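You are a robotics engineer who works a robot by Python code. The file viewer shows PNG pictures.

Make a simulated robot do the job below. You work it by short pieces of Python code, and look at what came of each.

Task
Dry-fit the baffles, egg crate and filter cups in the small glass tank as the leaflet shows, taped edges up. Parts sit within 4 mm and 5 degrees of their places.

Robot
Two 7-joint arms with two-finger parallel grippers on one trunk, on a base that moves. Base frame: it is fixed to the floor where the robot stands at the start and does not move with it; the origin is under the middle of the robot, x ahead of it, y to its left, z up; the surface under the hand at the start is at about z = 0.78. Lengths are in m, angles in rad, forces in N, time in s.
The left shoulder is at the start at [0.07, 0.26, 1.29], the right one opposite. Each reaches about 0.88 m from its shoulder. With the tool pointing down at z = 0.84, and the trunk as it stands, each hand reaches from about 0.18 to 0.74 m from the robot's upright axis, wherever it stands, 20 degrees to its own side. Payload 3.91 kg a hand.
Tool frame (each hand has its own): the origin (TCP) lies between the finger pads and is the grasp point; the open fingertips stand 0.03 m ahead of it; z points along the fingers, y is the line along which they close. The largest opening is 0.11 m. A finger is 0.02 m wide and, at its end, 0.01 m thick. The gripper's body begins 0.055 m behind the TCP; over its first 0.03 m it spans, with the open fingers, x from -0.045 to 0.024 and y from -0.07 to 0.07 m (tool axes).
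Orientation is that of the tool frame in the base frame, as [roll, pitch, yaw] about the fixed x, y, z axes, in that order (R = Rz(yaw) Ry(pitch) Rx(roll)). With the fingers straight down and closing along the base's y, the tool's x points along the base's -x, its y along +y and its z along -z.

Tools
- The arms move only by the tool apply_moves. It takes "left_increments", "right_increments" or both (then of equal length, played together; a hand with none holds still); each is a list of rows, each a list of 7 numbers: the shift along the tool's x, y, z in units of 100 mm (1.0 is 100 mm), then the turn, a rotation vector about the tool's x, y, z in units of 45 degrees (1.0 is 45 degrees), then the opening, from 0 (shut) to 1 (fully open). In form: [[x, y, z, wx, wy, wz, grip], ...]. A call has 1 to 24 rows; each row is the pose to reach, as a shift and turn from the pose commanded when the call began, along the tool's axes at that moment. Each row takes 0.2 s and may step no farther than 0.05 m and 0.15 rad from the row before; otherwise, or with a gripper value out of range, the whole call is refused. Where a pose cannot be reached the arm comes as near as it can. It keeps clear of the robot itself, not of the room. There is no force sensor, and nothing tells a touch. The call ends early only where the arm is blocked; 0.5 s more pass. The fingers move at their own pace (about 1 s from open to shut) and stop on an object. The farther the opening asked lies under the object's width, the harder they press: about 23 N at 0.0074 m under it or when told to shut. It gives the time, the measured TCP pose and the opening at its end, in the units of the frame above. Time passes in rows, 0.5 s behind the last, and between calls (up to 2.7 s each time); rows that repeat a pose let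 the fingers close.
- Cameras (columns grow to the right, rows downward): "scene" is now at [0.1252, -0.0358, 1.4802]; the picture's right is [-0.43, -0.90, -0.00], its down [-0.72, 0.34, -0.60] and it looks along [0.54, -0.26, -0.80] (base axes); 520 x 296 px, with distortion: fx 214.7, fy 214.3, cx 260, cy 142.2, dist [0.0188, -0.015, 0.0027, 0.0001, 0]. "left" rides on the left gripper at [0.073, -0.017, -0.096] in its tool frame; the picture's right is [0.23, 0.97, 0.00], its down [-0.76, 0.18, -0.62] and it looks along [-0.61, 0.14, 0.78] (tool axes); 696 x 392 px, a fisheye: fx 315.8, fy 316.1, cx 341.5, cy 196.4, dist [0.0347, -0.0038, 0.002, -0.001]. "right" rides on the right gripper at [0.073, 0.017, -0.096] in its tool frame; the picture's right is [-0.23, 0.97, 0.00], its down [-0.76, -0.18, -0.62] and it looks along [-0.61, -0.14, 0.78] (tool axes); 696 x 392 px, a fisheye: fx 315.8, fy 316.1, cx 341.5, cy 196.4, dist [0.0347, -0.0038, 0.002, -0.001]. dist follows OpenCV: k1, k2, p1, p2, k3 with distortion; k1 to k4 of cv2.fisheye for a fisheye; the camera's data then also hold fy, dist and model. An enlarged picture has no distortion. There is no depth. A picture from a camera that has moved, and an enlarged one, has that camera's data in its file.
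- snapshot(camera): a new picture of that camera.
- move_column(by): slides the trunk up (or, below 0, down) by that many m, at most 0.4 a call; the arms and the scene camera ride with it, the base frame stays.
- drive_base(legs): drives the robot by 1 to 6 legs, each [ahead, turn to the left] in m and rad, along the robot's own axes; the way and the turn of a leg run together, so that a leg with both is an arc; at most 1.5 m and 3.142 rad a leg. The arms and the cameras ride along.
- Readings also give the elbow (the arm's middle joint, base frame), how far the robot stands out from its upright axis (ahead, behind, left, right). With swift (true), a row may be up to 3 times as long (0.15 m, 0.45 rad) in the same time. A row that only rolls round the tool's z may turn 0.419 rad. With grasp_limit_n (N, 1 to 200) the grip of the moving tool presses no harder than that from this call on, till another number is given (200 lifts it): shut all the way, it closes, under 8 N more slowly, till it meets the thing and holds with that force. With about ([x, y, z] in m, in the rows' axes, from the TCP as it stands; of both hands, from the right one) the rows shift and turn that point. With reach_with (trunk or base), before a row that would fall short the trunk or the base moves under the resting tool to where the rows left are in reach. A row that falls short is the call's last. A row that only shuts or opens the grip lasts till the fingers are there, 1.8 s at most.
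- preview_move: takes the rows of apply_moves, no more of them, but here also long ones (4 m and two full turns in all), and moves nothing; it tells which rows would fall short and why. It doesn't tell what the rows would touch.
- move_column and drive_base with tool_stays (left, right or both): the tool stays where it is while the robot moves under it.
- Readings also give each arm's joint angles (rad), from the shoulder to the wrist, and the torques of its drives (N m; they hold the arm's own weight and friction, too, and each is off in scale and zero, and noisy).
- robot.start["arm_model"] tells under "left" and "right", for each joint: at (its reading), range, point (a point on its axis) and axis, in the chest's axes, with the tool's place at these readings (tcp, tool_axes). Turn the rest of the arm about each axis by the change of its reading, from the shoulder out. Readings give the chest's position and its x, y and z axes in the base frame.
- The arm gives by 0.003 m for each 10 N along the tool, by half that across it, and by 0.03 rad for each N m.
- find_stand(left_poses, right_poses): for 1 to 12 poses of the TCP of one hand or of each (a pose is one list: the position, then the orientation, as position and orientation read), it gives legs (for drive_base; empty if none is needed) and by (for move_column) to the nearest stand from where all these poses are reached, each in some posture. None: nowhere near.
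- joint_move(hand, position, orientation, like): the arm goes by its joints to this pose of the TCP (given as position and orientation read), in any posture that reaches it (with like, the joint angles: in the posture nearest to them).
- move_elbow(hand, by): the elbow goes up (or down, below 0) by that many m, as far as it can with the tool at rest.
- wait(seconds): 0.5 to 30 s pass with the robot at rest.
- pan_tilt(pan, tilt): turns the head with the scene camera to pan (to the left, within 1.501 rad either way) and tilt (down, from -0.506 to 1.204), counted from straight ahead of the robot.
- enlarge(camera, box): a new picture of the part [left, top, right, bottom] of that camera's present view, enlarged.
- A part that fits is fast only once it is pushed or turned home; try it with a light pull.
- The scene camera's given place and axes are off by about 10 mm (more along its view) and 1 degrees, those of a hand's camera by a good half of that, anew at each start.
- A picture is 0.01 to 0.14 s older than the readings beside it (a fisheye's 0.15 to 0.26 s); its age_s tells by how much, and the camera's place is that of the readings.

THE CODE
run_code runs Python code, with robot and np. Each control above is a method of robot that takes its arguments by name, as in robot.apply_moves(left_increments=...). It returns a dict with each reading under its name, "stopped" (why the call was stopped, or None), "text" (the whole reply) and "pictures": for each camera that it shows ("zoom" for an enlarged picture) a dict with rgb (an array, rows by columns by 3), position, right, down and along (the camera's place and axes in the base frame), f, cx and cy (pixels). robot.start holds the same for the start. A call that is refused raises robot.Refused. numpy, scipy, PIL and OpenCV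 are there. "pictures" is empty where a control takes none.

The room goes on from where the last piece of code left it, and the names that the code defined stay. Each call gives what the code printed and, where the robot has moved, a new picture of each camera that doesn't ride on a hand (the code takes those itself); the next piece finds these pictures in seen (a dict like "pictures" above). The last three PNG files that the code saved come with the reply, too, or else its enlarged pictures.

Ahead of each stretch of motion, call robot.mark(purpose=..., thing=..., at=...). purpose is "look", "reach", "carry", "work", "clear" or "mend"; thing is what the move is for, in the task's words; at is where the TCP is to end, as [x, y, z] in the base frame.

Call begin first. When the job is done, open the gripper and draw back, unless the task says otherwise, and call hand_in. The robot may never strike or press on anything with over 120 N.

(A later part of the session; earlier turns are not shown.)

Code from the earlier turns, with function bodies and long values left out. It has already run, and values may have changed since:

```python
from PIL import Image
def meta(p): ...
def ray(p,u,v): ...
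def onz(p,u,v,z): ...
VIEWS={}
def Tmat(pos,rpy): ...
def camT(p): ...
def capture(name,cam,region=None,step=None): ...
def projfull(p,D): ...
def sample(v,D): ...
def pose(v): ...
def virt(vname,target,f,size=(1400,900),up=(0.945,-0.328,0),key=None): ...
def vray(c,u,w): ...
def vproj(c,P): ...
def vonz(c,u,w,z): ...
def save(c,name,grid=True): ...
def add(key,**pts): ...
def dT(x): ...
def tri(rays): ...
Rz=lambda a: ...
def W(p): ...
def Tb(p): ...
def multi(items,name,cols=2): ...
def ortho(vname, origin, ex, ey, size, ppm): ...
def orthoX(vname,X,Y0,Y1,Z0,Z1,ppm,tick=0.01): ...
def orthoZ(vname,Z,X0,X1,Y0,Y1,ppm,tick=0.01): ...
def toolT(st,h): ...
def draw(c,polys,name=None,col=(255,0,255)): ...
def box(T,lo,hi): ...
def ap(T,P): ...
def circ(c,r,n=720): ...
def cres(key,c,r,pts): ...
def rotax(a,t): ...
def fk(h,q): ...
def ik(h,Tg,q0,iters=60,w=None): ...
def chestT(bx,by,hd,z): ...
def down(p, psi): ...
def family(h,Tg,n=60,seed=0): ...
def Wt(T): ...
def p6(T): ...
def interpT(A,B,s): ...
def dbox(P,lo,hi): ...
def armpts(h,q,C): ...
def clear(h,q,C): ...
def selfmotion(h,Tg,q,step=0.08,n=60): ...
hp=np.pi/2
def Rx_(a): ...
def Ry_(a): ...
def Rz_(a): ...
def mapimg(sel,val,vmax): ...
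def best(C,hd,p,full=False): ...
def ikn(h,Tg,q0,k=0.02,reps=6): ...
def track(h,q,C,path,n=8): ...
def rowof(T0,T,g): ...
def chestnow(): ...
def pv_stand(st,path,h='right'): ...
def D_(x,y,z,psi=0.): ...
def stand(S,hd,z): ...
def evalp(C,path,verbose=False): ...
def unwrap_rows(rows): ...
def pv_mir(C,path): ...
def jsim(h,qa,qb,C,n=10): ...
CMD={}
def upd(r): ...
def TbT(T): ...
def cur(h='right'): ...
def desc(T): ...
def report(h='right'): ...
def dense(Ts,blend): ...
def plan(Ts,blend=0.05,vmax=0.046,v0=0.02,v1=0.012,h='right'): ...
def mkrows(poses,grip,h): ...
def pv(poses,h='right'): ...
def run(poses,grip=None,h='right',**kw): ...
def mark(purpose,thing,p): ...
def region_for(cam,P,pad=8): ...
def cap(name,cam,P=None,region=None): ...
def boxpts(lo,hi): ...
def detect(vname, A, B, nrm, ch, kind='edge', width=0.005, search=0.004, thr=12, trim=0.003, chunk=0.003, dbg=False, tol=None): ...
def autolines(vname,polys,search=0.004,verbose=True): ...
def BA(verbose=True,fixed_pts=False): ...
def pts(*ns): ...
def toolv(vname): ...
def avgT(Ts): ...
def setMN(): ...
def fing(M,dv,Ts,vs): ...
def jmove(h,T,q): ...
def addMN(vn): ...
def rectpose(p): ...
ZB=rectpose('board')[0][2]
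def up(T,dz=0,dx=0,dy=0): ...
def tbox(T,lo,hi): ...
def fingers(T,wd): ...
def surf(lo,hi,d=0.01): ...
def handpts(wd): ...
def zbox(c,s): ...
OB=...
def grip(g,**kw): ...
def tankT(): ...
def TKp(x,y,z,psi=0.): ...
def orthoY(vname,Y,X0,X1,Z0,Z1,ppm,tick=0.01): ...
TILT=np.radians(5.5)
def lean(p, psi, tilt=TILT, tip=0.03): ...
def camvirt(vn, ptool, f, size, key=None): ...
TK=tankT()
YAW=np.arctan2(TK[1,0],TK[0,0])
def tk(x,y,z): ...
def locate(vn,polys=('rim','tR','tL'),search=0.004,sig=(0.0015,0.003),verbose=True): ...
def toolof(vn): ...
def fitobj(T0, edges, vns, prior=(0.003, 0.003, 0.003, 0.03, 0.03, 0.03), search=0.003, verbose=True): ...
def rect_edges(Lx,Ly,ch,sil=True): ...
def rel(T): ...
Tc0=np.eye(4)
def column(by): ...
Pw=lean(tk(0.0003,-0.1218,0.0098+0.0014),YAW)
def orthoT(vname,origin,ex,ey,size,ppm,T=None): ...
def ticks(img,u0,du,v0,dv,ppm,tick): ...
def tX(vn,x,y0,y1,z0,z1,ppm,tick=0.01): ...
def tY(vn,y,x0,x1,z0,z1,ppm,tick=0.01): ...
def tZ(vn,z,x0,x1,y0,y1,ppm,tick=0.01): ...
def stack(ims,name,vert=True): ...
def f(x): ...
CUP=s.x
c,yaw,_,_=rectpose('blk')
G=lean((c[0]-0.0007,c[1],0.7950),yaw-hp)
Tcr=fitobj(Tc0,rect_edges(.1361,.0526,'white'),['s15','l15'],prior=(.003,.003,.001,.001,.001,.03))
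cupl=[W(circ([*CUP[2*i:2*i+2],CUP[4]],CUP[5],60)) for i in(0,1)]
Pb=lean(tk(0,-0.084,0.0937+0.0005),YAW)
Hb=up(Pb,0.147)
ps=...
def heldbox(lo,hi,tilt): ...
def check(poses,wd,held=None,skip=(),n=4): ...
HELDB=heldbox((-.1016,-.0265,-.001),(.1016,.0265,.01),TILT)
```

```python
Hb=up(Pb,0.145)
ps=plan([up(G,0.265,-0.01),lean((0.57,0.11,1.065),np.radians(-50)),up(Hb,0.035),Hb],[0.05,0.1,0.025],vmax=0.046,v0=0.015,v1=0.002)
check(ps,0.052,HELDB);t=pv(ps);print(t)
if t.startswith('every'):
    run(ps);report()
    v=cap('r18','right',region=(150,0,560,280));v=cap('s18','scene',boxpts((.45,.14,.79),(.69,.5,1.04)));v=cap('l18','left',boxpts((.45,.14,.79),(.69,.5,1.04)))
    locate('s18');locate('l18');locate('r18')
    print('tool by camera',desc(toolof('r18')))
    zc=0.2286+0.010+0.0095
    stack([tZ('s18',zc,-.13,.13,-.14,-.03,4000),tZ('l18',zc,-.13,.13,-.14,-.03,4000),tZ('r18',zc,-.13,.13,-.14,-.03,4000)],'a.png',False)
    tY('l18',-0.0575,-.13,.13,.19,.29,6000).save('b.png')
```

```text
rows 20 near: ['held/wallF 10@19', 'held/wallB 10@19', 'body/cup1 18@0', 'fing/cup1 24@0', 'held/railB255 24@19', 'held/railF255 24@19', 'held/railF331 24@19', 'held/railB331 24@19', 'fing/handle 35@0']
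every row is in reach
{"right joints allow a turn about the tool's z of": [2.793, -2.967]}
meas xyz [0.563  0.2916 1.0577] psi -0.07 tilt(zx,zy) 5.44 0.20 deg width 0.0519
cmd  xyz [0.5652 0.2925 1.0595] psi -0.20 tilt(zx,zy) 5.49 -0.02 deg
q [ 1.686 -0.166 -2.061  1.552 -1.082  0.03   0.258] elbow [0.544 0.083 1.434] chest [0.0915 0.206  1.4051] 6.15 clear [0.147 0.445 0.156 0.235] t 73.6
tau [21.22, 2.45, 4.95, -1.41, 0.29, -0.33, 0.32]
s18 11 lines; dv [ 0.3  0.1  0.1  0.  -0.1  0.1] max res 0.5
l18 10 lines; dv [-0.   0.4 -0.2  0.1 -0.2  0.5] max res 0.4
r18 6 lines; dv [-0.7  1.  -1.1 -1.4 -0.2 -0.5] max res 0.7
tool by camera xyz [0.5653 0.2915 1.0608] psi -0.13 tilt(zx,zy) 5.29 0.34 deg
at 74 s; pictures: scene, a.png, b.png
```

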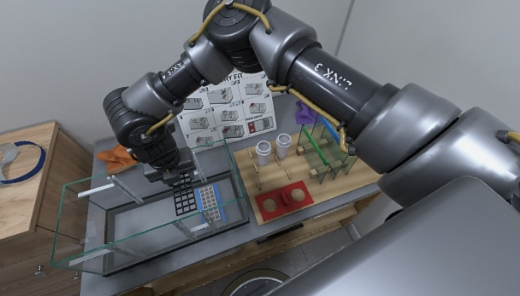

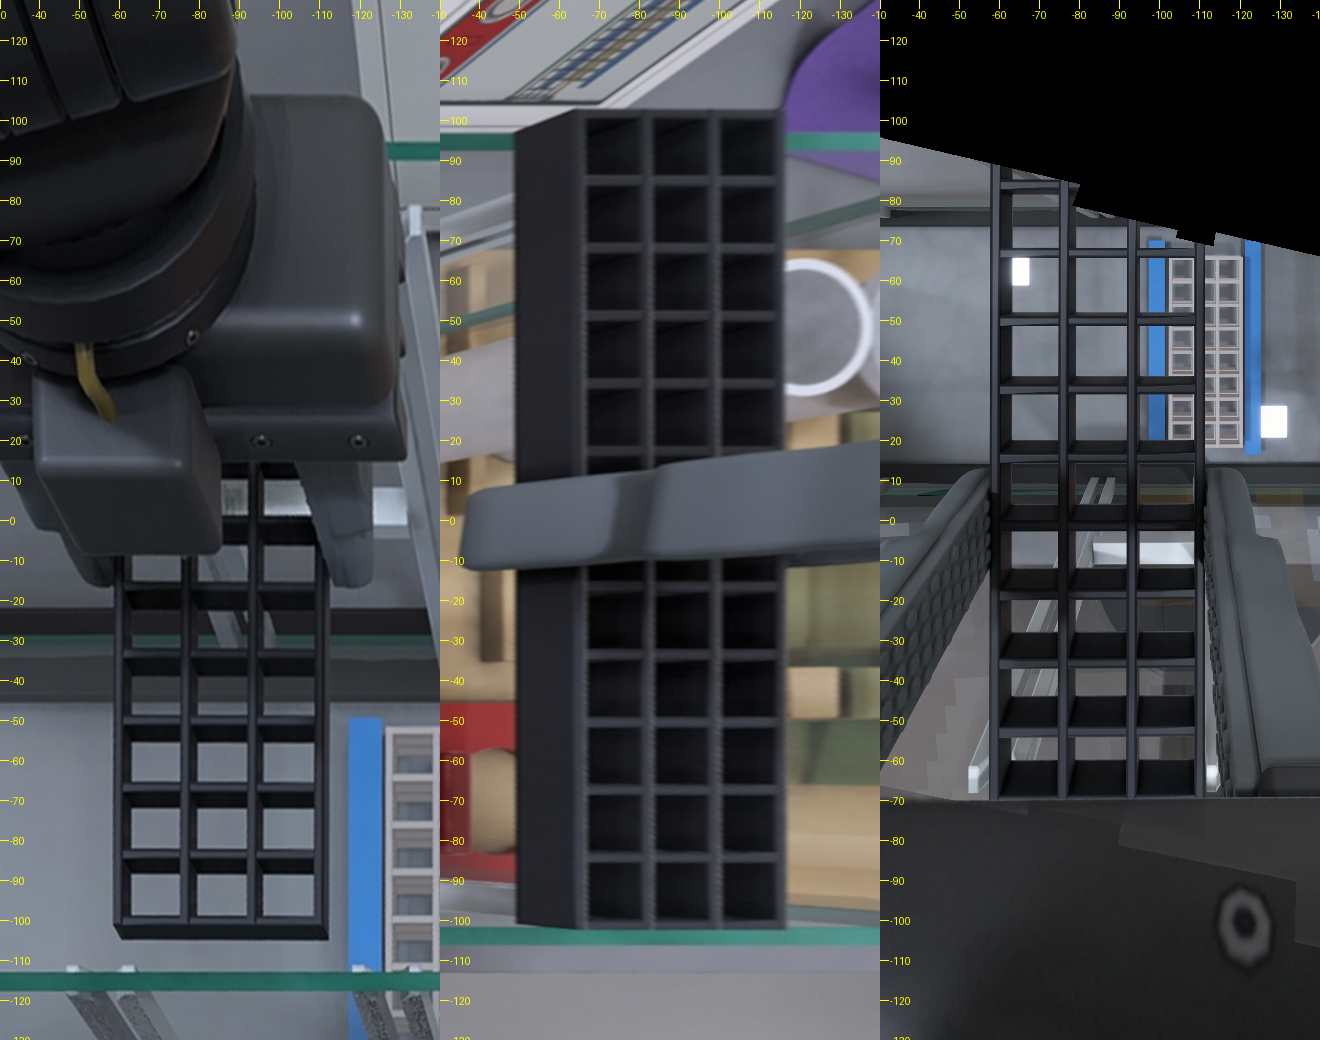

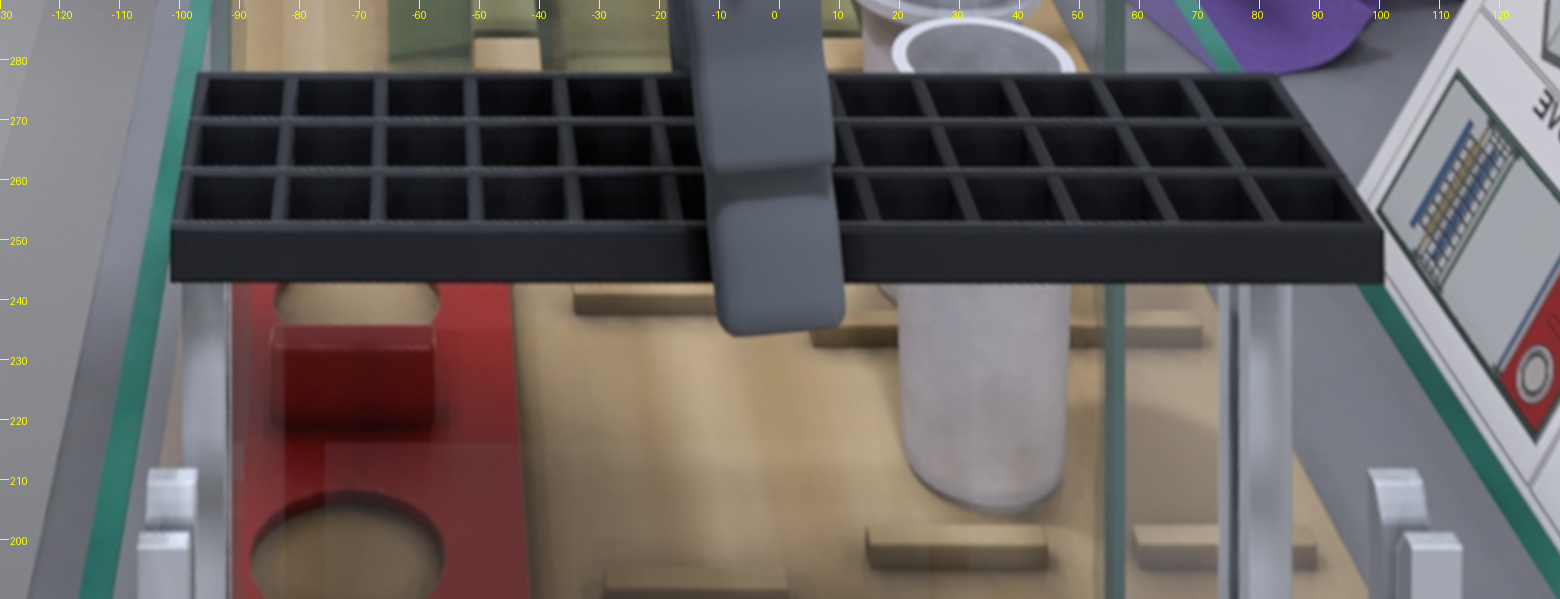

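```python
print([ (k,VIEWS[k]['full']['age_s']) for k in('r18','s18','l18')])
upd(robot.wait(seconds=0.5));report()
v=cap('r19','right',region=(150,0,560,280));v=cap('s19','scene',boxpts((.45,.14,.79),(.69,.5,1.04)));v=cap('l19','left',boxpts((.45,.14,.79),(.69,.5,1.04)))
locate('s19');locate('l19');locate('r19')
print('tool by camera',desc(toolof('r19')))
def box_edges(Lx,Ly,Lz,ch):
    # silhouette edges of a box whose top face is at z=0
    a,b=Lx/2,Ly/2;out=[]
    for A,B,n in(([a,-b],[a,b],[-1,0]),([-a,-b],[-a,b],[1,0]),([-a,b],[a,b],[0,-1]),([-a,-b],[a,-b],[0,1])):
        out.append(([*A,0],[*B,0],[*n,0],ch,'edge',0,lambda o,A=A,n=n:(o[:2]-A)@np.array(n)>0.001))
        out.append(([*A,-Lz],[*B,-Lz],[*n,0],ch,'edge',0,lambda o,A=A,n=n:(o[:2]-A)@np.array(n)<-0.001))
    return out
Tb0=TK@Tmat([0,-.085,zc+.001],[0,0,0])
for sfx in('18','19'):
    Tbk=fitobj(Tb0,box_edges(.2026,.0528,.009,'dark'),['s'+sfx,'l'+sfx,'r'+sfx]);print(rel(Tbk))
stack([tZ('s19',zc,-.13,.13,-.14,-.03,4000),tZ('l19',zc,-.13,.13,-.14,-.03,4000),tZ('r19',zc,-.13,.13,-.14,-.03,4000)],'a.png',False)
```

```text
[('r18', 0.176), ('s18', 0.045), ('l18', 0.187)]
meas xyz [0.5629 0.2918 1.0581] psi -0.18 tilt(zx,zy) 5.44 0.19 deg width 0.0519
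cmd  xyz [0.5652 0.2925 1.0595] psi -0.20 tilt(zx,zy) 5.49 -0.02 deg
q [ 1.688 -0.164 -2.061  1.552 -1.084  0.03   0.258] elbow [0.544 0.083 1.434] chest [0.0915 0.2063 1.405 ] 6.16 clear [0.148 0.445 0.156 0.237] t 74.1
tau [21.04, 2.46, 4.81, -1.82, 0.31, -0.22, 0.26]
s19 11 lines; dv [ 0.3  0.1  0.1  0.1 -0.1  0.1] max res 0.5
l19 10 lines; dv [-0.2  0.3 -0.4 -0.2 -0.1  0.7] max res 0.4
r19 6 lines; dv [-0.6  0.1  0.5 -0.9 -0.7 -0.5] max res 0.4
tool by camera xyz [0.5652 0.2916 1.0593] psi -0.16 tilt(zx,zy) 5.33 0.33 deg
fit [('s18', 3, 15, [-1.2, -1.3]), ('s18', 4, 22, [1.8, 2.1]), ('s18', 7, 23, [0.4, -3.1]), ('l18', 0, 15, [1.4, 0.8]), ('l18', 2, 15, [0.0, 0.2]), ('l18', 5, 58, [1.2, 0.3]), ('l18', 6, 51, [0.3, -0.5]), ('r18', 4, 45, [-0.5, 2.2]), ('r18', 6, 34, [-1.4, -1.1])]
 d [-0.6  0.2  1.8 10.9 -0.1  0.1] sd [0.1 0.1 0.1 5.3 1.5 1.2]
tank xyz mm [ -0.6 -84.8 250.9] rpy deg [ 0.62 -0.01  0.01]
fit [('s19', 3, 15, [1.2, 0.8]), ('s19', 4, 22, [0.9, -0.6]), ('s19', 7, 23, [-0.6, -1.1]), ('l19', 0, 15, [0.5, -0.2]), ('l19', 2, 15, [-1.0, -1.0]), ('l19', 5, 58, [0.1, 0.6]), ('l19', 6, 51, [-0.8, -0.0]), ('r19', 4, 44, [0.7, 1.0]), ('r19', 6, 34, [-0.0, -0.8])]
 d [-0.6  0.5  0.1 12.2  1.7 -1.8] sd [0.1 0.1 0.1 4.9 1.3 1. ]
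tank xyz mm [ -0.6 -84.5 249.2] rpy deg [ 0.7  0.1 -0.1]
at 74 s; pictures: scene, a.png
```

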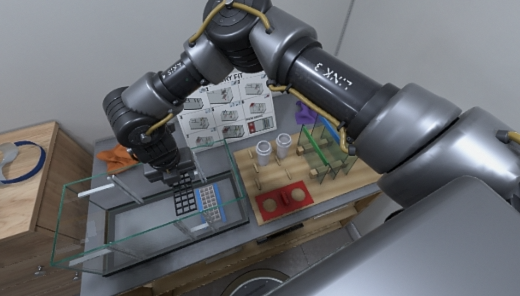

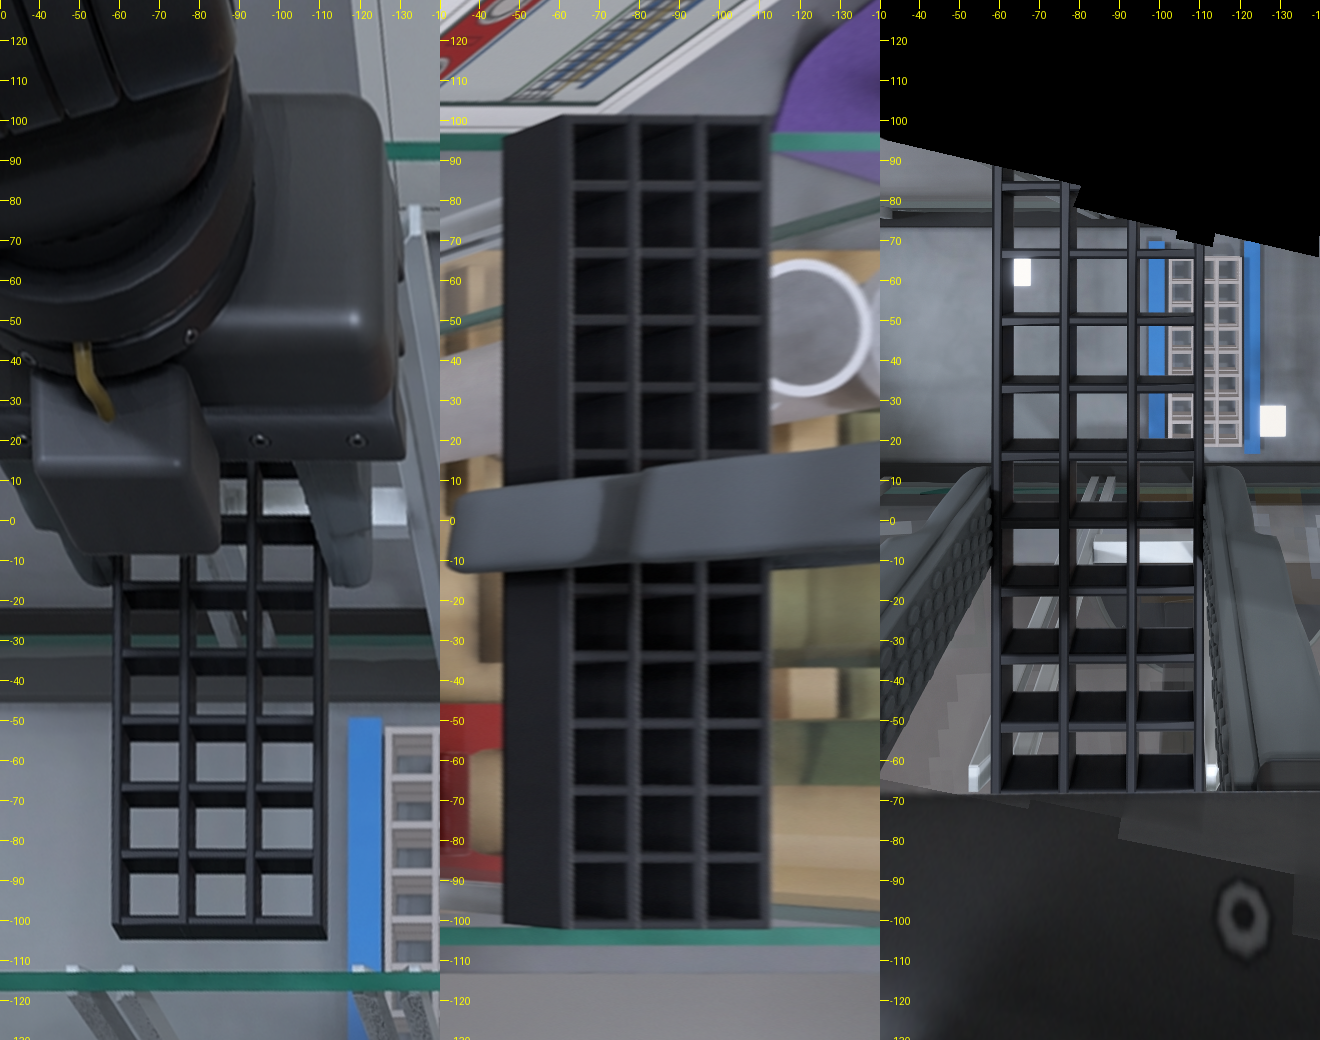

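```python
def descend(T0,T1,steps,fix=0.006):
    # straight down; the sideways/turn correction is done within the first `fix` metres
    H=T0[2,3]-T1[2,3];s=np.cumsum(steps);s=s/s[-1]*H;out=[]
    for d in s:
        T=interpT(T0,T1,min(1,d/fix));T[2,3]=T0[2,3]-d;out.append(T)
    return out
Pb2=up(CMD['right'],-0.1468,0.0006,0.0005)
ps=descend(CMD['right'],Pb2,[5,8,9,9,10,15,20,22,20,14,9,4,2]);t=pv(ps);print(t)
mark('carry','black egg crate',Pb2[:3,3]);run(ps);report()
v=cap('r20','right',region=(150,0,560,280));v=cap('s20','scene',boxpts((.45,.14,.79),(.69,.5,1.04)));v=cap('l20','left',boxpts((.45,.14,.79),(.69,.5,1.04)))
locate('s20');locate('l20')
zc=0.0933+0.009
stack([tZ('s20',zc,-.13,.13,-.14,-.03,4000),tZ('l20',zc,-.13,.13,-.14,-.03,4000),tZ('r20',zc,-.13,.13,-.14,-.03,4000)],'a.png',False)
tY('l20',-0.0575,-.13,.13,.06,.16,6000).save('b.png')
```

```text
every row is in reach
{"right joints allow a turn about the tool's z of": [3.491, -3.316]}
meas xyz [0.565  0.2935 0.912 ] psi -0.18 tilt(zx,zy) 5.44 0.07 deg width 0.0519
cmd  xyz [0.5658 0.293  0.9127] psi -0.20 tilt(zx,zy) 5.49 -0.02 deg
q [ 1.312 -0.195 -2.091  1.199 -1.042 -0.171 -0.019] elbow [0.526 0.091 1.298] chest [0.0888 0.2066 1.4061] 6.15 clear [0.044 0.446 0.159 0.206] t 76.9
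tau [19.41, -3.22, 3.96, -0.73, 0.38, -0.1, 0.22]
s20 10 lines; dv [ 0.1  0.1 -0.   0.2  0.  -0.1] max res 0.5
l20 8 lines; dv [-0.2  0.9  0.1  0.3 -0.1  0.6] max res 0.4
at 77 s; pictures: scene, a.png, b.png
```

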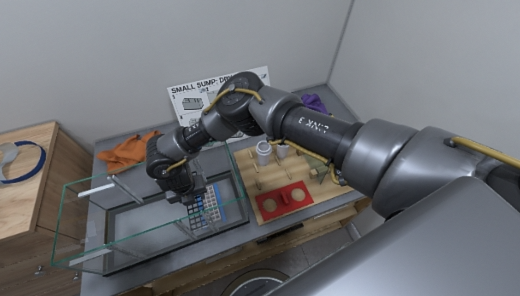

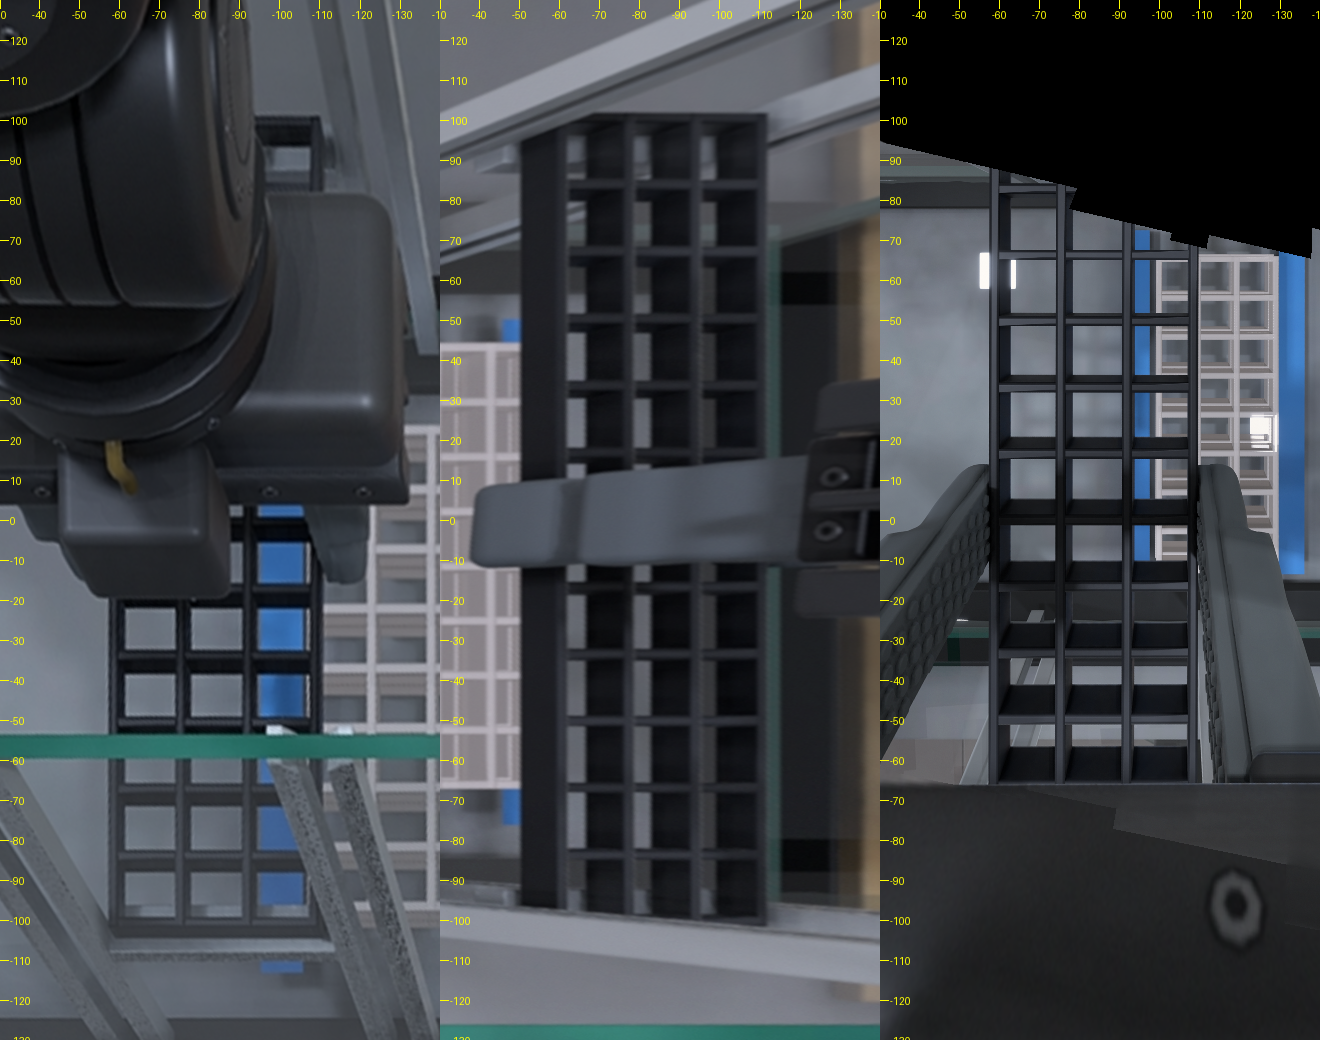

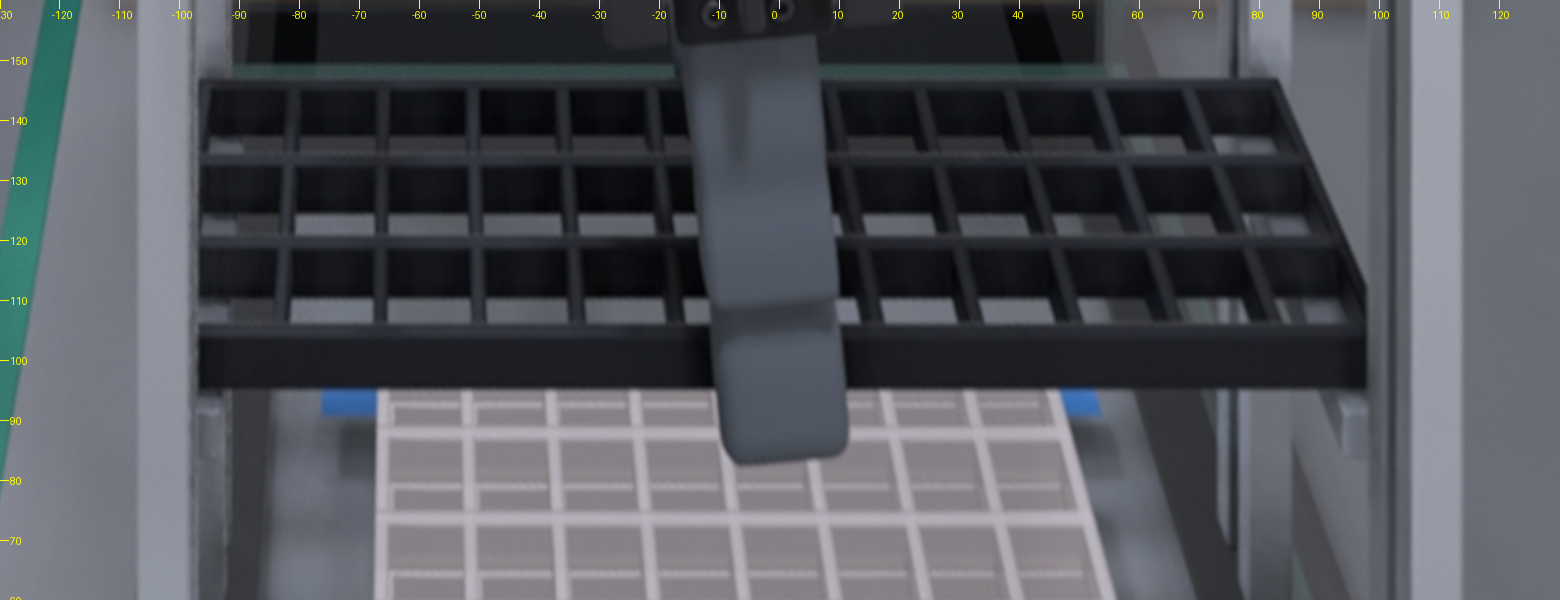

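```python
pts('yB','yF','yFb','blB','blF','blFb','gB','gF','gFb')
BT=np.eye(4);cb,yb,_,_=rectpose('board');BT[:3,:3]=Rz(yb);BT[:3,3]=[0.6,-0.243,ZB]
def bZ(vn,z,x0,x1,y0,y1,ppm,tick=0.005): return ticks(orthoT(vn,(x1,y1,z),(0,-1,0),(-1,0,0),(int((y1-y0)*ppm),int((x1-x0)*ppm)),ppm,BT),y1,-1,x1,-1,ppm,tick)
def bX(vn,x,y0,y1,z0,z1,ppm,tick=0.005): return ticks(orthoT(vn,(x,y1,z1),(0,-1,0),(0,0,-1),(int((y1-y0)*ppm),int((z1-z0)*ppm)),ppm,BT),y1,-1,z1,-1,ppm,tick)
rows=[]
for y,h in((-.061,.170),(-.001,.205),(.059,.150)):
    ims=[bZ(vn,h,x-.015,x+.015,y-.0125,y+.0125,12000) for vn in('r0','r1','s0') for x in(-.1,.1)]
    o=Image.new('RGB',(300*6,360))
    for i,im in enumerate(ims): o.paste(im,(300*i,0))
    rows.append(o)
stack(rows,'a.png')
bX('s0',-.1035,-.08,.08,-.01,.215,6000,0.01).save('b.png')
```

```text
yB [ 0.7021 -0.3031  0.9581]
yF [ 0.4954 -0.3021  0.9581]
yFb [ 0.4959 -0.303   0.7881]
blB [ 0.7026 -0.2433  0.9931]
blF [ 0.4954 -0.2423  0.9931]
blFb [ 0.496  -0.2427  0.7881]
gB [ 0.7026 -0.1832  0.9381]
gF [ 0.4958 -0.1823  0.9381]
gFb [ 0.4962 -0.1829  0.7881]
at 77 s; pictures: a.png, b.png
```

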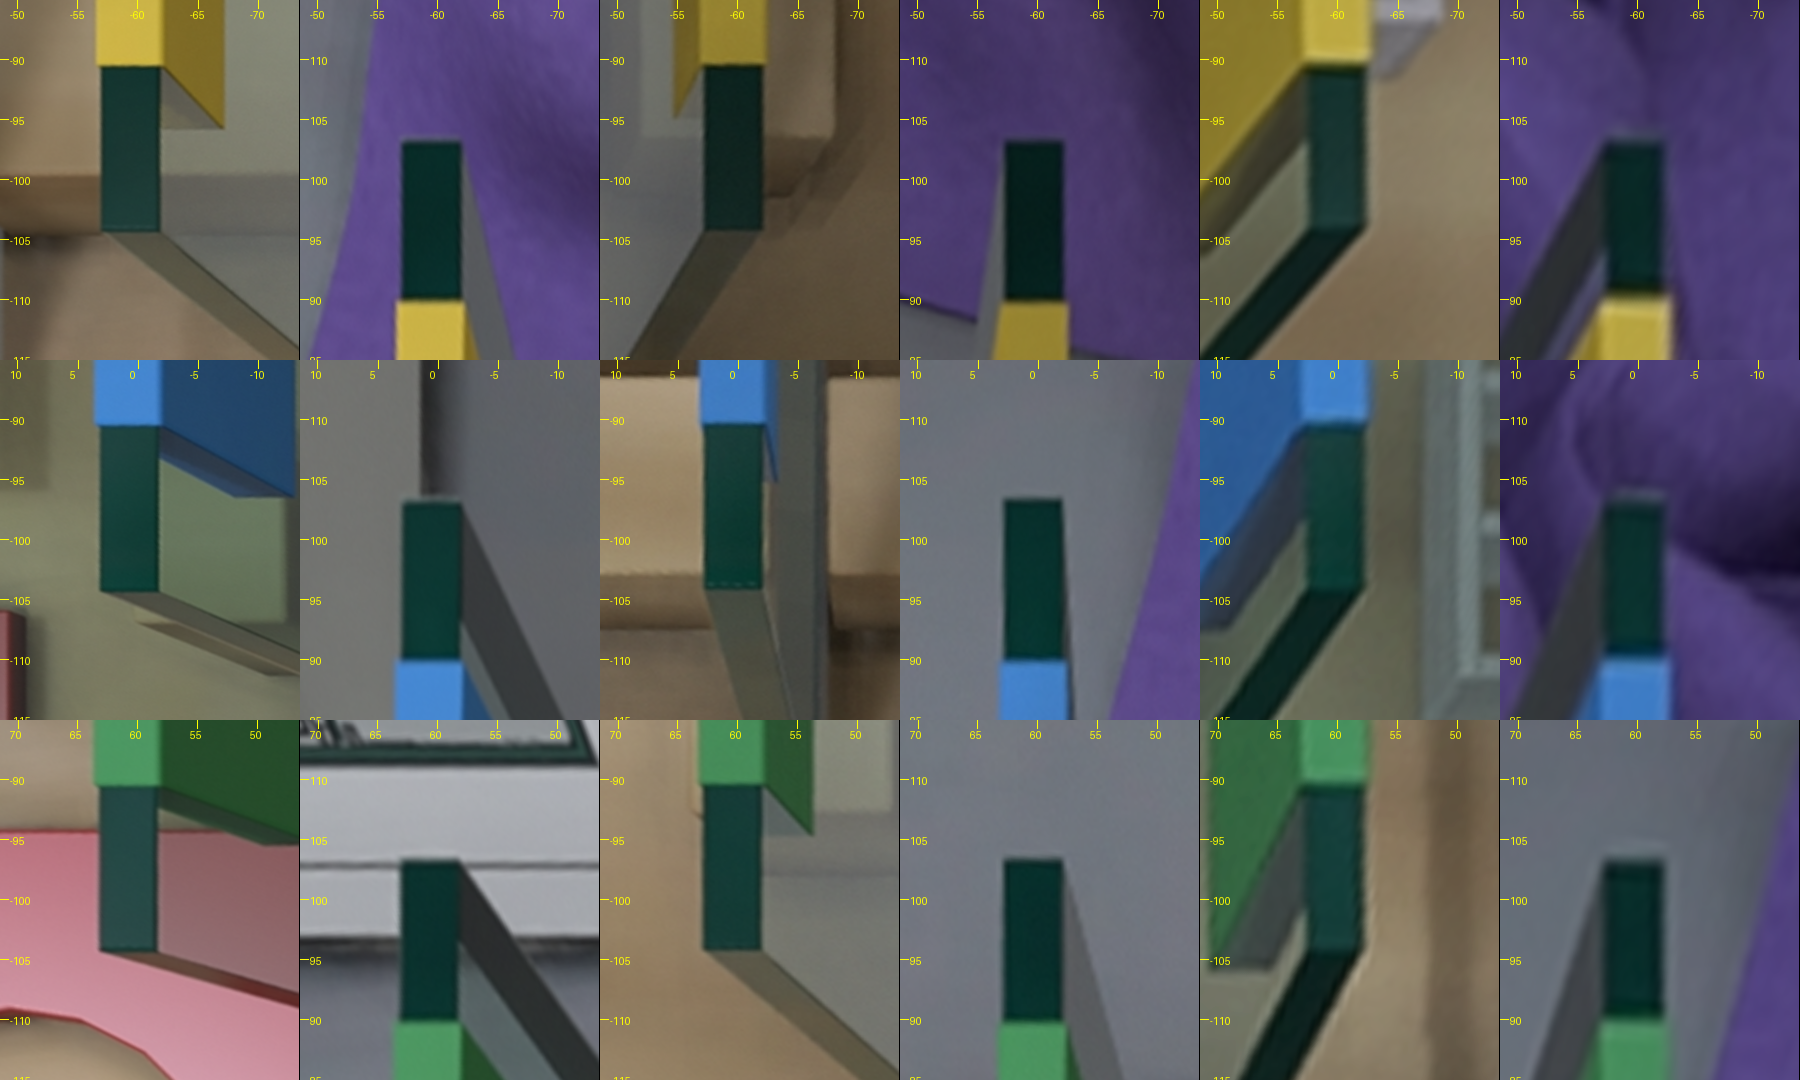

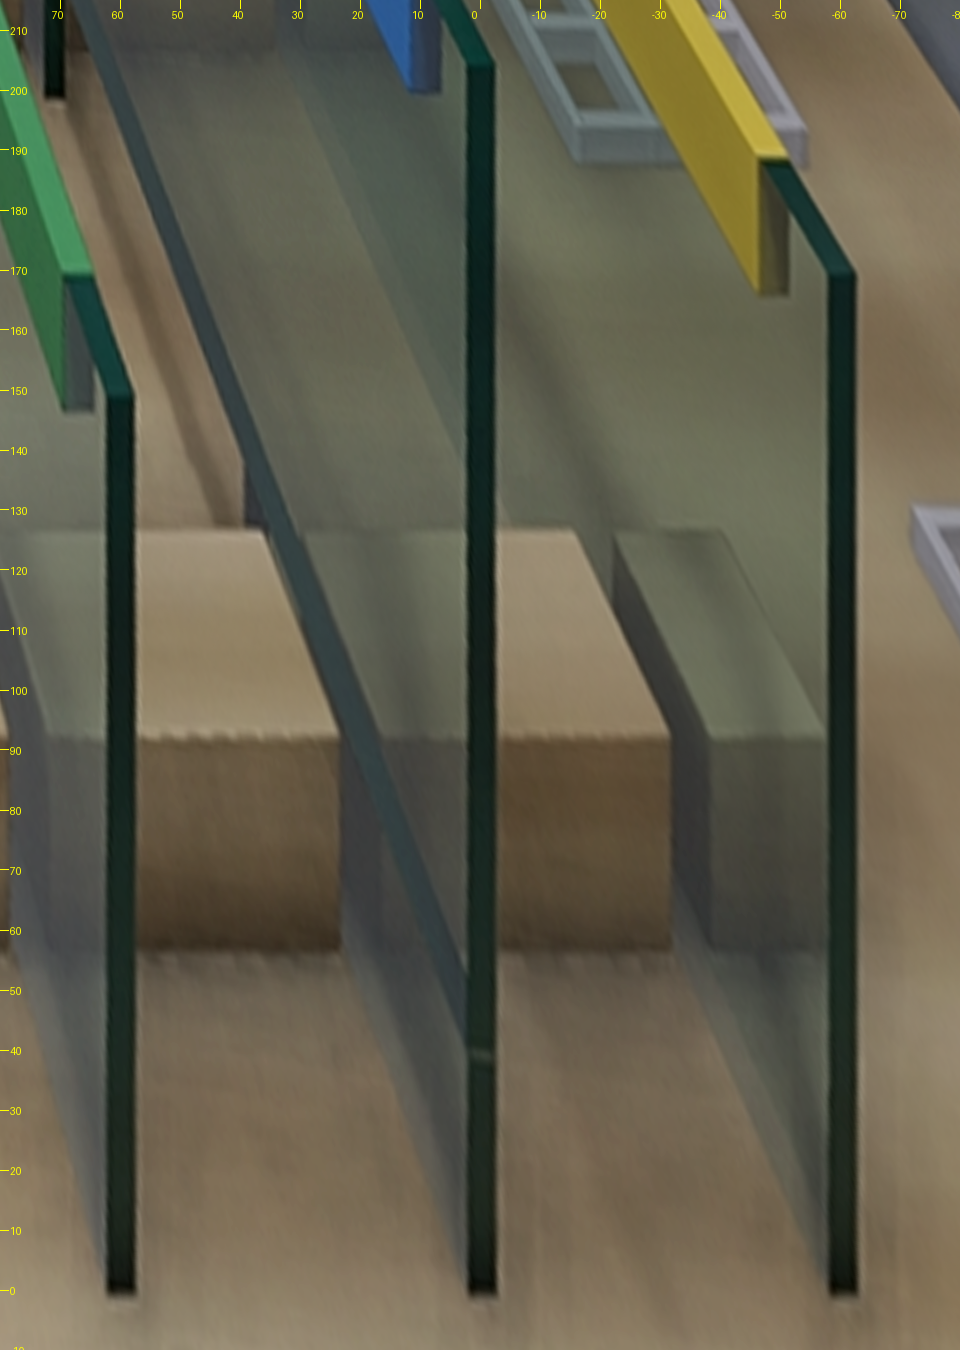

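```python
mark('clear','black egg crate',up(Pb2,0.17)[:3,3]);grip(0.066/0.11,grasp_limit_n=200)
BAF=dict(ye=(-.0598,.170),bl=(.0002,.205),gr=(.0602,.150))
def bafpick(n,depth):
    y,h=BAF[n];return BT@down((-.00045,y,h-depth),0)
G=bafpick('ye',0.010);print(desc(G))
ps=plan([up(Pb2,0.175),D_(0.585,-0.05,1.09),up(G,0.125),G],[0.04,0.15,0.04],vmax=0.0495,v0=0.018,v1=0.004)
gs=[0.066/0.11 if i<4 else 0.032/0.11 for i in range(len(ps))]
check(ps,0.032);t=pv(ps);print(t)
if t.startswith('every'):
    mark('reach','yellow baffle',G[:3,3]);run(ps,gs);report()
    v=cap('r21','right',region=(150,0,560,280));addMN('r21');v=cap('s21','scene',boxpts((.45,.14,.79),(.69,.5,1.04)));v=cap('l21','left',boxpts((.45,.14,.79),(.69,.5,1.04)))
    locate('s21');locate('l21')
    Tbk=fitobj(TK@Tmat([0,-.084,zc],[0,0,0]),box_edges(.2026,.0528,.009,'dark'),['s21','l21']);print(rel(Tbk))
    save(camvirt('r21',(0.0,0,.0),900,(900,1000)),'a.png');stack([tZ('s21',zc,-.13,.13,-.18,-.03,4000),tZ('l21',zc,-.13,.13,-.18,-.03,4000)],'b.png',False)
```

```text
{"right joints allow a turn about the tool's z of": [3.491, -3.316]}
width 0.0659
xyz [ 0.5993 -0.3028  0.9478] psi -0.20 tilt(zx,zy) 0.00 0.00 deg
rows 21 near: ['cam/railB255 9@0', 'body/bl 10@20', 'fing/ye 11@19', 'cam/wallB 16@0', 'fing/bl 25@18', 'cam/railB331 30@0']
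every row is in reach
{"right joints allow a turn about the tool's z of": [4.363, -1.92]}
meas xyz [ 0.5992 -0.3033  0.9467] psi 0.04 tilt(zx,zy) 0.06 0.09 deg width 0.0323
cmd  xyz [ 0.5993 -0.3028  0.9478] psi -0.20 tilt(zx,zy) 0.00 0.00 deg
q [ 1.435  1.084 -2.129  1.393 -0.89   0.049 -1.119] elbow [ 0.418 -0.343  1.358] chest [0.0908 0.2059 1.4011] 6.15 clear [0.398 0.146 0.159 0.437] t 82.1
tau [15.59, 3.7, 4.04, -1.0, 0.38, -0.23, 0.29]
s21 11 lines; dv [ 0.2 -0.   0.3 -0.1 -0.1  0.1] max res 0.6
l21 8 lines; dv [ 0.4  0.6  0.1  0.2 -0.2  0.5] max res 0.4
fit [('s21', 0, 15, [1.3, -2.0]), ('s21', 3, 15, [-0.2, -2.1]), ('s21', 4, 56, [-0.3, 0.2]), ('s21', 7, 49, [-0.9, -0.3]), ('l21', 0, 14, [0.4, -2.5]), ('l21', 2, 7, [0.7, 7.3]), ('l21', 5, 65, [1.2, 1.2]), ('l21', 6, 44, [-0.3, -0.2])]
 d [ 0.1  0.4 -0.7 48.6 -0.8 -0.7] sd [0.2 0.1 0.2 7.8 2.4 1.7]
tank xyz mm [  0.1 -83.6 101.6] rpy deg [ 2.79 -0.04 -0.04]
at 82 s; pictures: scene, a.png, b.png
```

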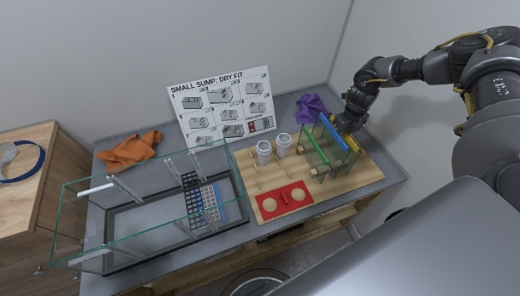

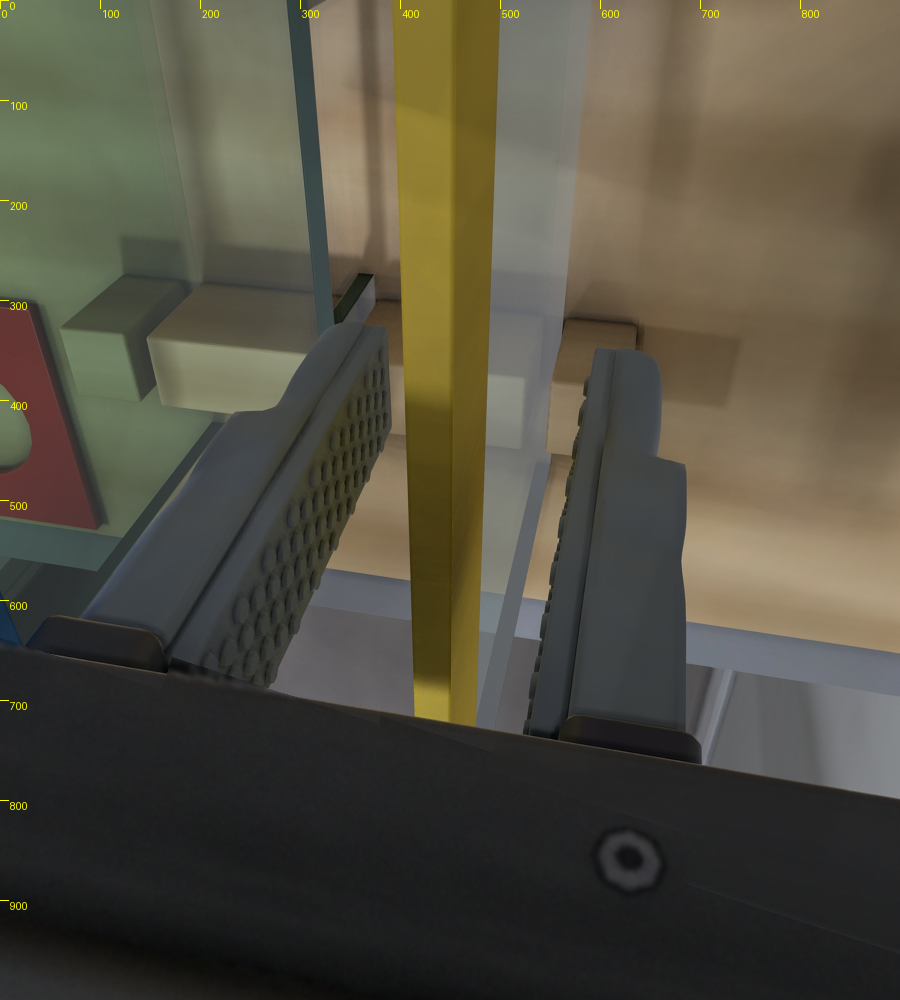

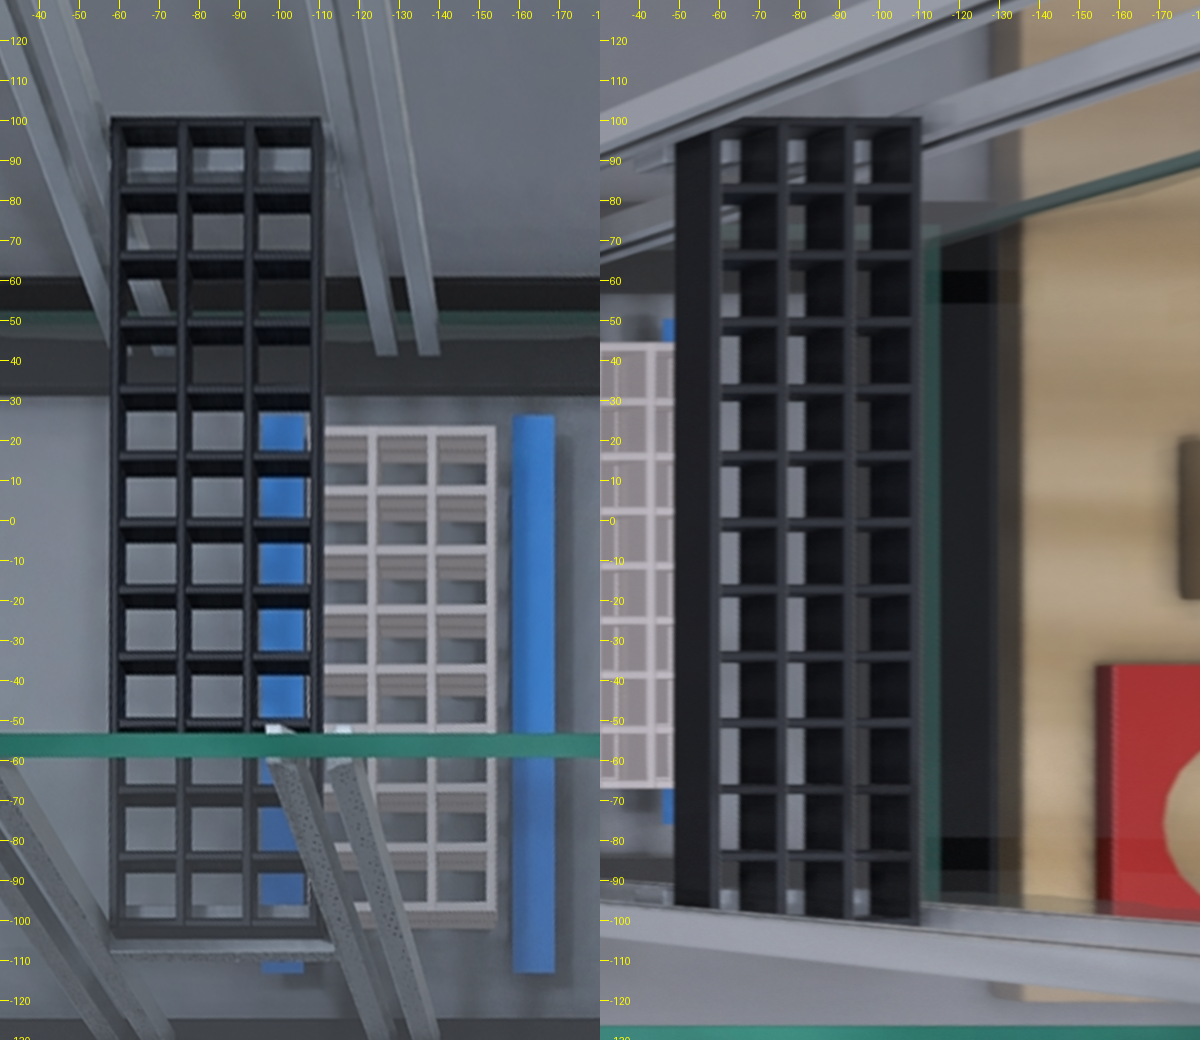

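```python
grip(0.0)
v=cap('r22','right',region=(250,0,450,260))
Py=down(tk(0,-0.122,0.018+0.170-0.010),YAW)
mark('carry','yellow baffle',Py[:3,3])
ps=plan([up(G,0.022)],v0=0.008,v1=0.006);run(ps);report()
v=cap('r23','right',region=(250,0,450,260))
multi([camvirt('r22',(-0.03,0,.06),1500,(700,1100)),camvirt('r23',(-0.03,0,.06),1500,(700,1100))],'a.png')
def bafpts(n,depth): return surf((-.10375,-.0025,-depth),(.10375,.0025,BAF[n][1]-depth),0.006)
Hy=up(Py,0.2286+0.0004+0.007-0.018)
ps=plan([up(G,0.245),up(Hy,0.03,0.01,-0.3),up(Hy,0.03),Hy],[0.02,0.15,0.02],vmax=0.04,v0=0.015,v1=0.002)
check(ps,0.005,bafpts('ye',.010),skip=('ye','rack1','rack2'));print(pv(ps),desc(Hy))
```

```text
{"right joints allow a turn about the tool's z of": [4.363, -1.92]}
width 0.0049
{"right joints allow a turn about the tool's z of": [4.189, -1.92]}
meas xyz [ 0.6009 -0.3024  0.97  ] psi 0.04 tilt(zx,zy) 0.06 0.15 deg width 0.0049
cmd  xyz [ 0.5993 -0.3028  0.9698] psi -0.20 tilt(zx,zy) 0.00 0.00 deg
q [ 1.492  1.114 -2.117  1.44  -0.953  0.042 -1.115] elbow [ 0.412 -0.35   1.37 ] chest [0.0902 0.2053 1.4021] 6.16 clear [0.402 0.139 0.159 0.449] t 84.9
tau [16.09, 1.64, 4.82, -1.39, 0.37, -0.1, 0.26]
rows 23 near: ['fing/ye 0@0', 'held/wallF 7@22', 'held/wallB 8@22', 'held/railF255 22@22', 'held/railB255 22@22']
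every row is in reach xyz [0.5679 0.2545 1.1864] psi -0.20 tilt(zx,zy) 0.00 0.00 deg
at 85 s; pictures: scene, a.png
```

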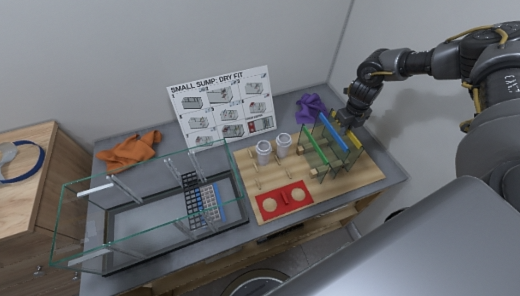

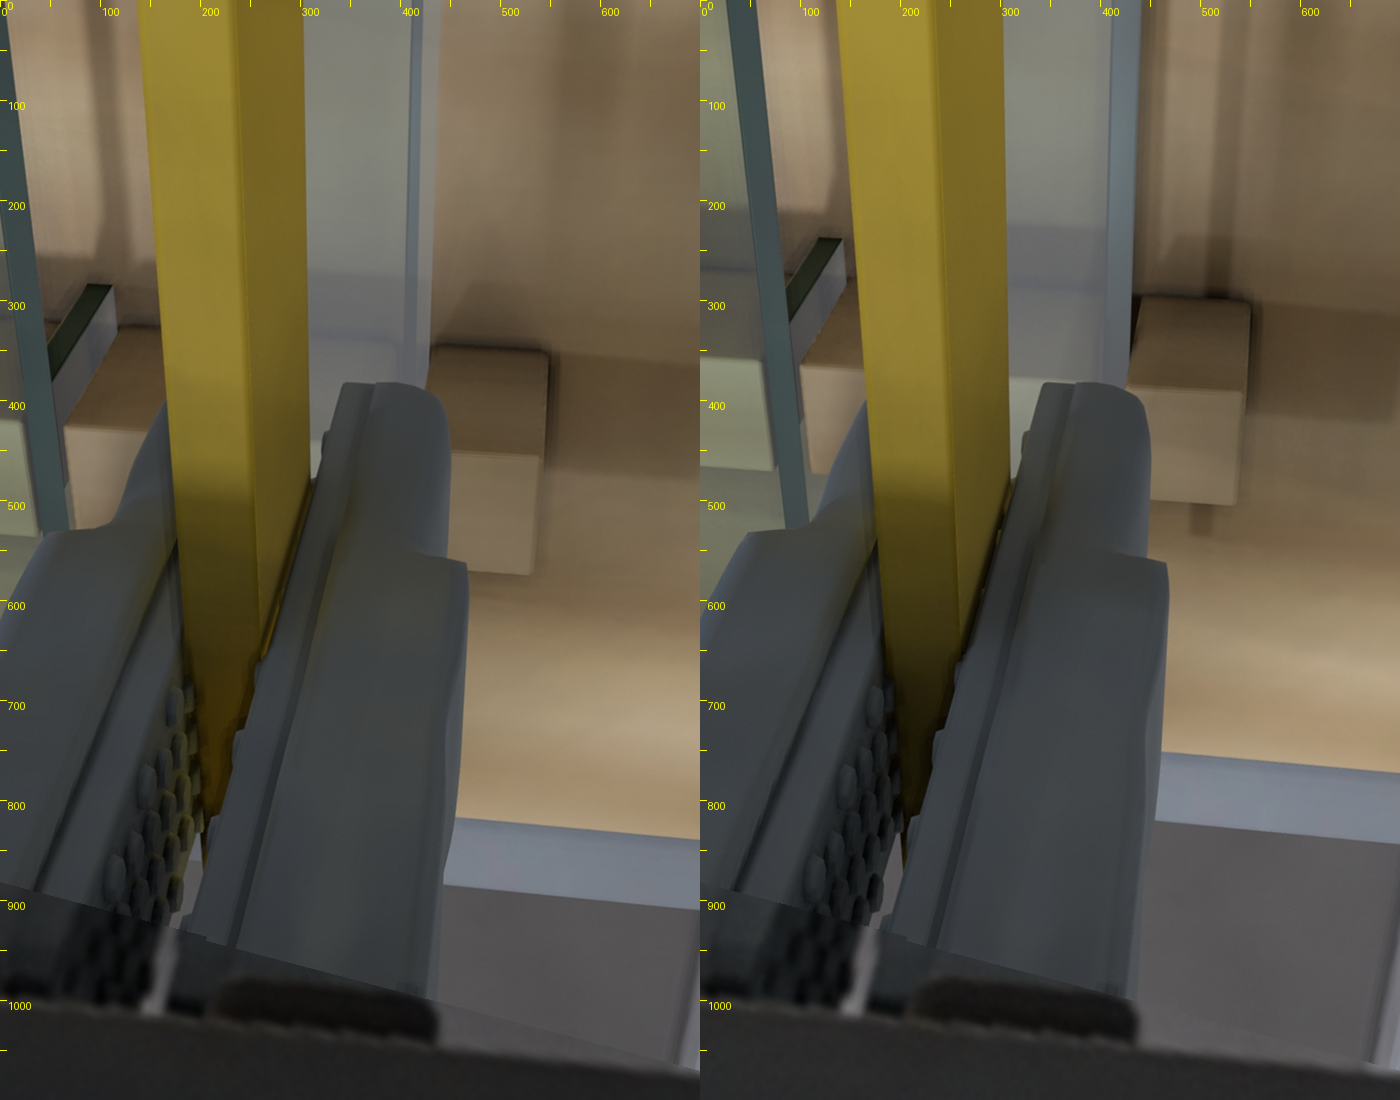

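```python
run(ps);upd(robot.wait(seconds=0.5));report()
def look(sfx,y,ztop=1.22):
    P=boxpts((.45,y-.13,.79),(.69,y+.2,1.04));P=np.vstack([P,boxpts((.45,y-.02,1.0),(.69,y+.02,ztop))])
    cap('r'+sfx,'right',region=(60,0,640,280));cap('s'+sfx,'scene',P);cap('l'+sfx,'left',P)
    for c in'slr': locate(c+sfx)
    print('tool by camera',desc(toolof('r'+sfx)))
look('24',0.255)
def corners(sfx,y,zb,name,f=(9000,7000,4000)):
    ims=[]
    Tm=TK@Tmat([0,y,zb],[0,0,0]);pol=tbox(Tm,(-.10375,-.0025,0),(.10375,.0025,.05))
    for x in(-.104,.104):
        for c,ff in zip('slr',f):
            cc=virt(c+sfx,W(ap(TK,[x,y,zb-0.004])),ff,(600,600),up=(0,0,1),key='%s%s%+d'%(c,sfx,np.sign(x)))
            ims.append(draw(cc,[W(ap(Tm,[[sx*.10375,sy*.0025,0]])) for sx in(1,-1) for sy in(1,-1)]))
    multi(ims,name,3)
corners('24',-0.122,0.2356,'a.png')
tY('l24',-0.1195,-.13,.13,.19,.41,5000).save('b.png')
```

```text
{"right joints allow a turn about the tool's z of": [2.793, -3.491]}
meas xyz [0.5671 0.2545 1.1863] psi 0.04 tilt(zx,zy) 0.06 0.15 deg width 0.0049
cmd  xyz [0.5679 0.2545 1.1864] psi -0.20 tilt(zx,zy) 0.00 0.00 deg
q [ 1.932 -0.014 -1.923  1.698 -1.169  0.312  0.248] elbow [0.542 0.029 1.527] chest [0.0918 0.2064 1.403 ] 6.16 clear [0.271 0.446 0.154 0.297] t 90.4
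tau [21.9, 4.65, 5.63, -2.9, 0.36, -0.15, 0.25]
s24 9 lines; dv [-0.1  0.2  0.2  0.1  0.2  0.1] max res 0.5
l24 8 lines; dv [ 0.6 -0.1  0.3 -0.7 -0.1  0.2] max res 0.4
r24 10 lines; dv [-1.6  0.8  0.7 -1.8  1.2 -0.9] max res 11.1
tool by camera xyz [0.5676 0.255  1.1862] psi 0.07 tilt(zx,zy) -0.06 0.11 deg
at 90 s; pictures: scene, a.png, b.png
```

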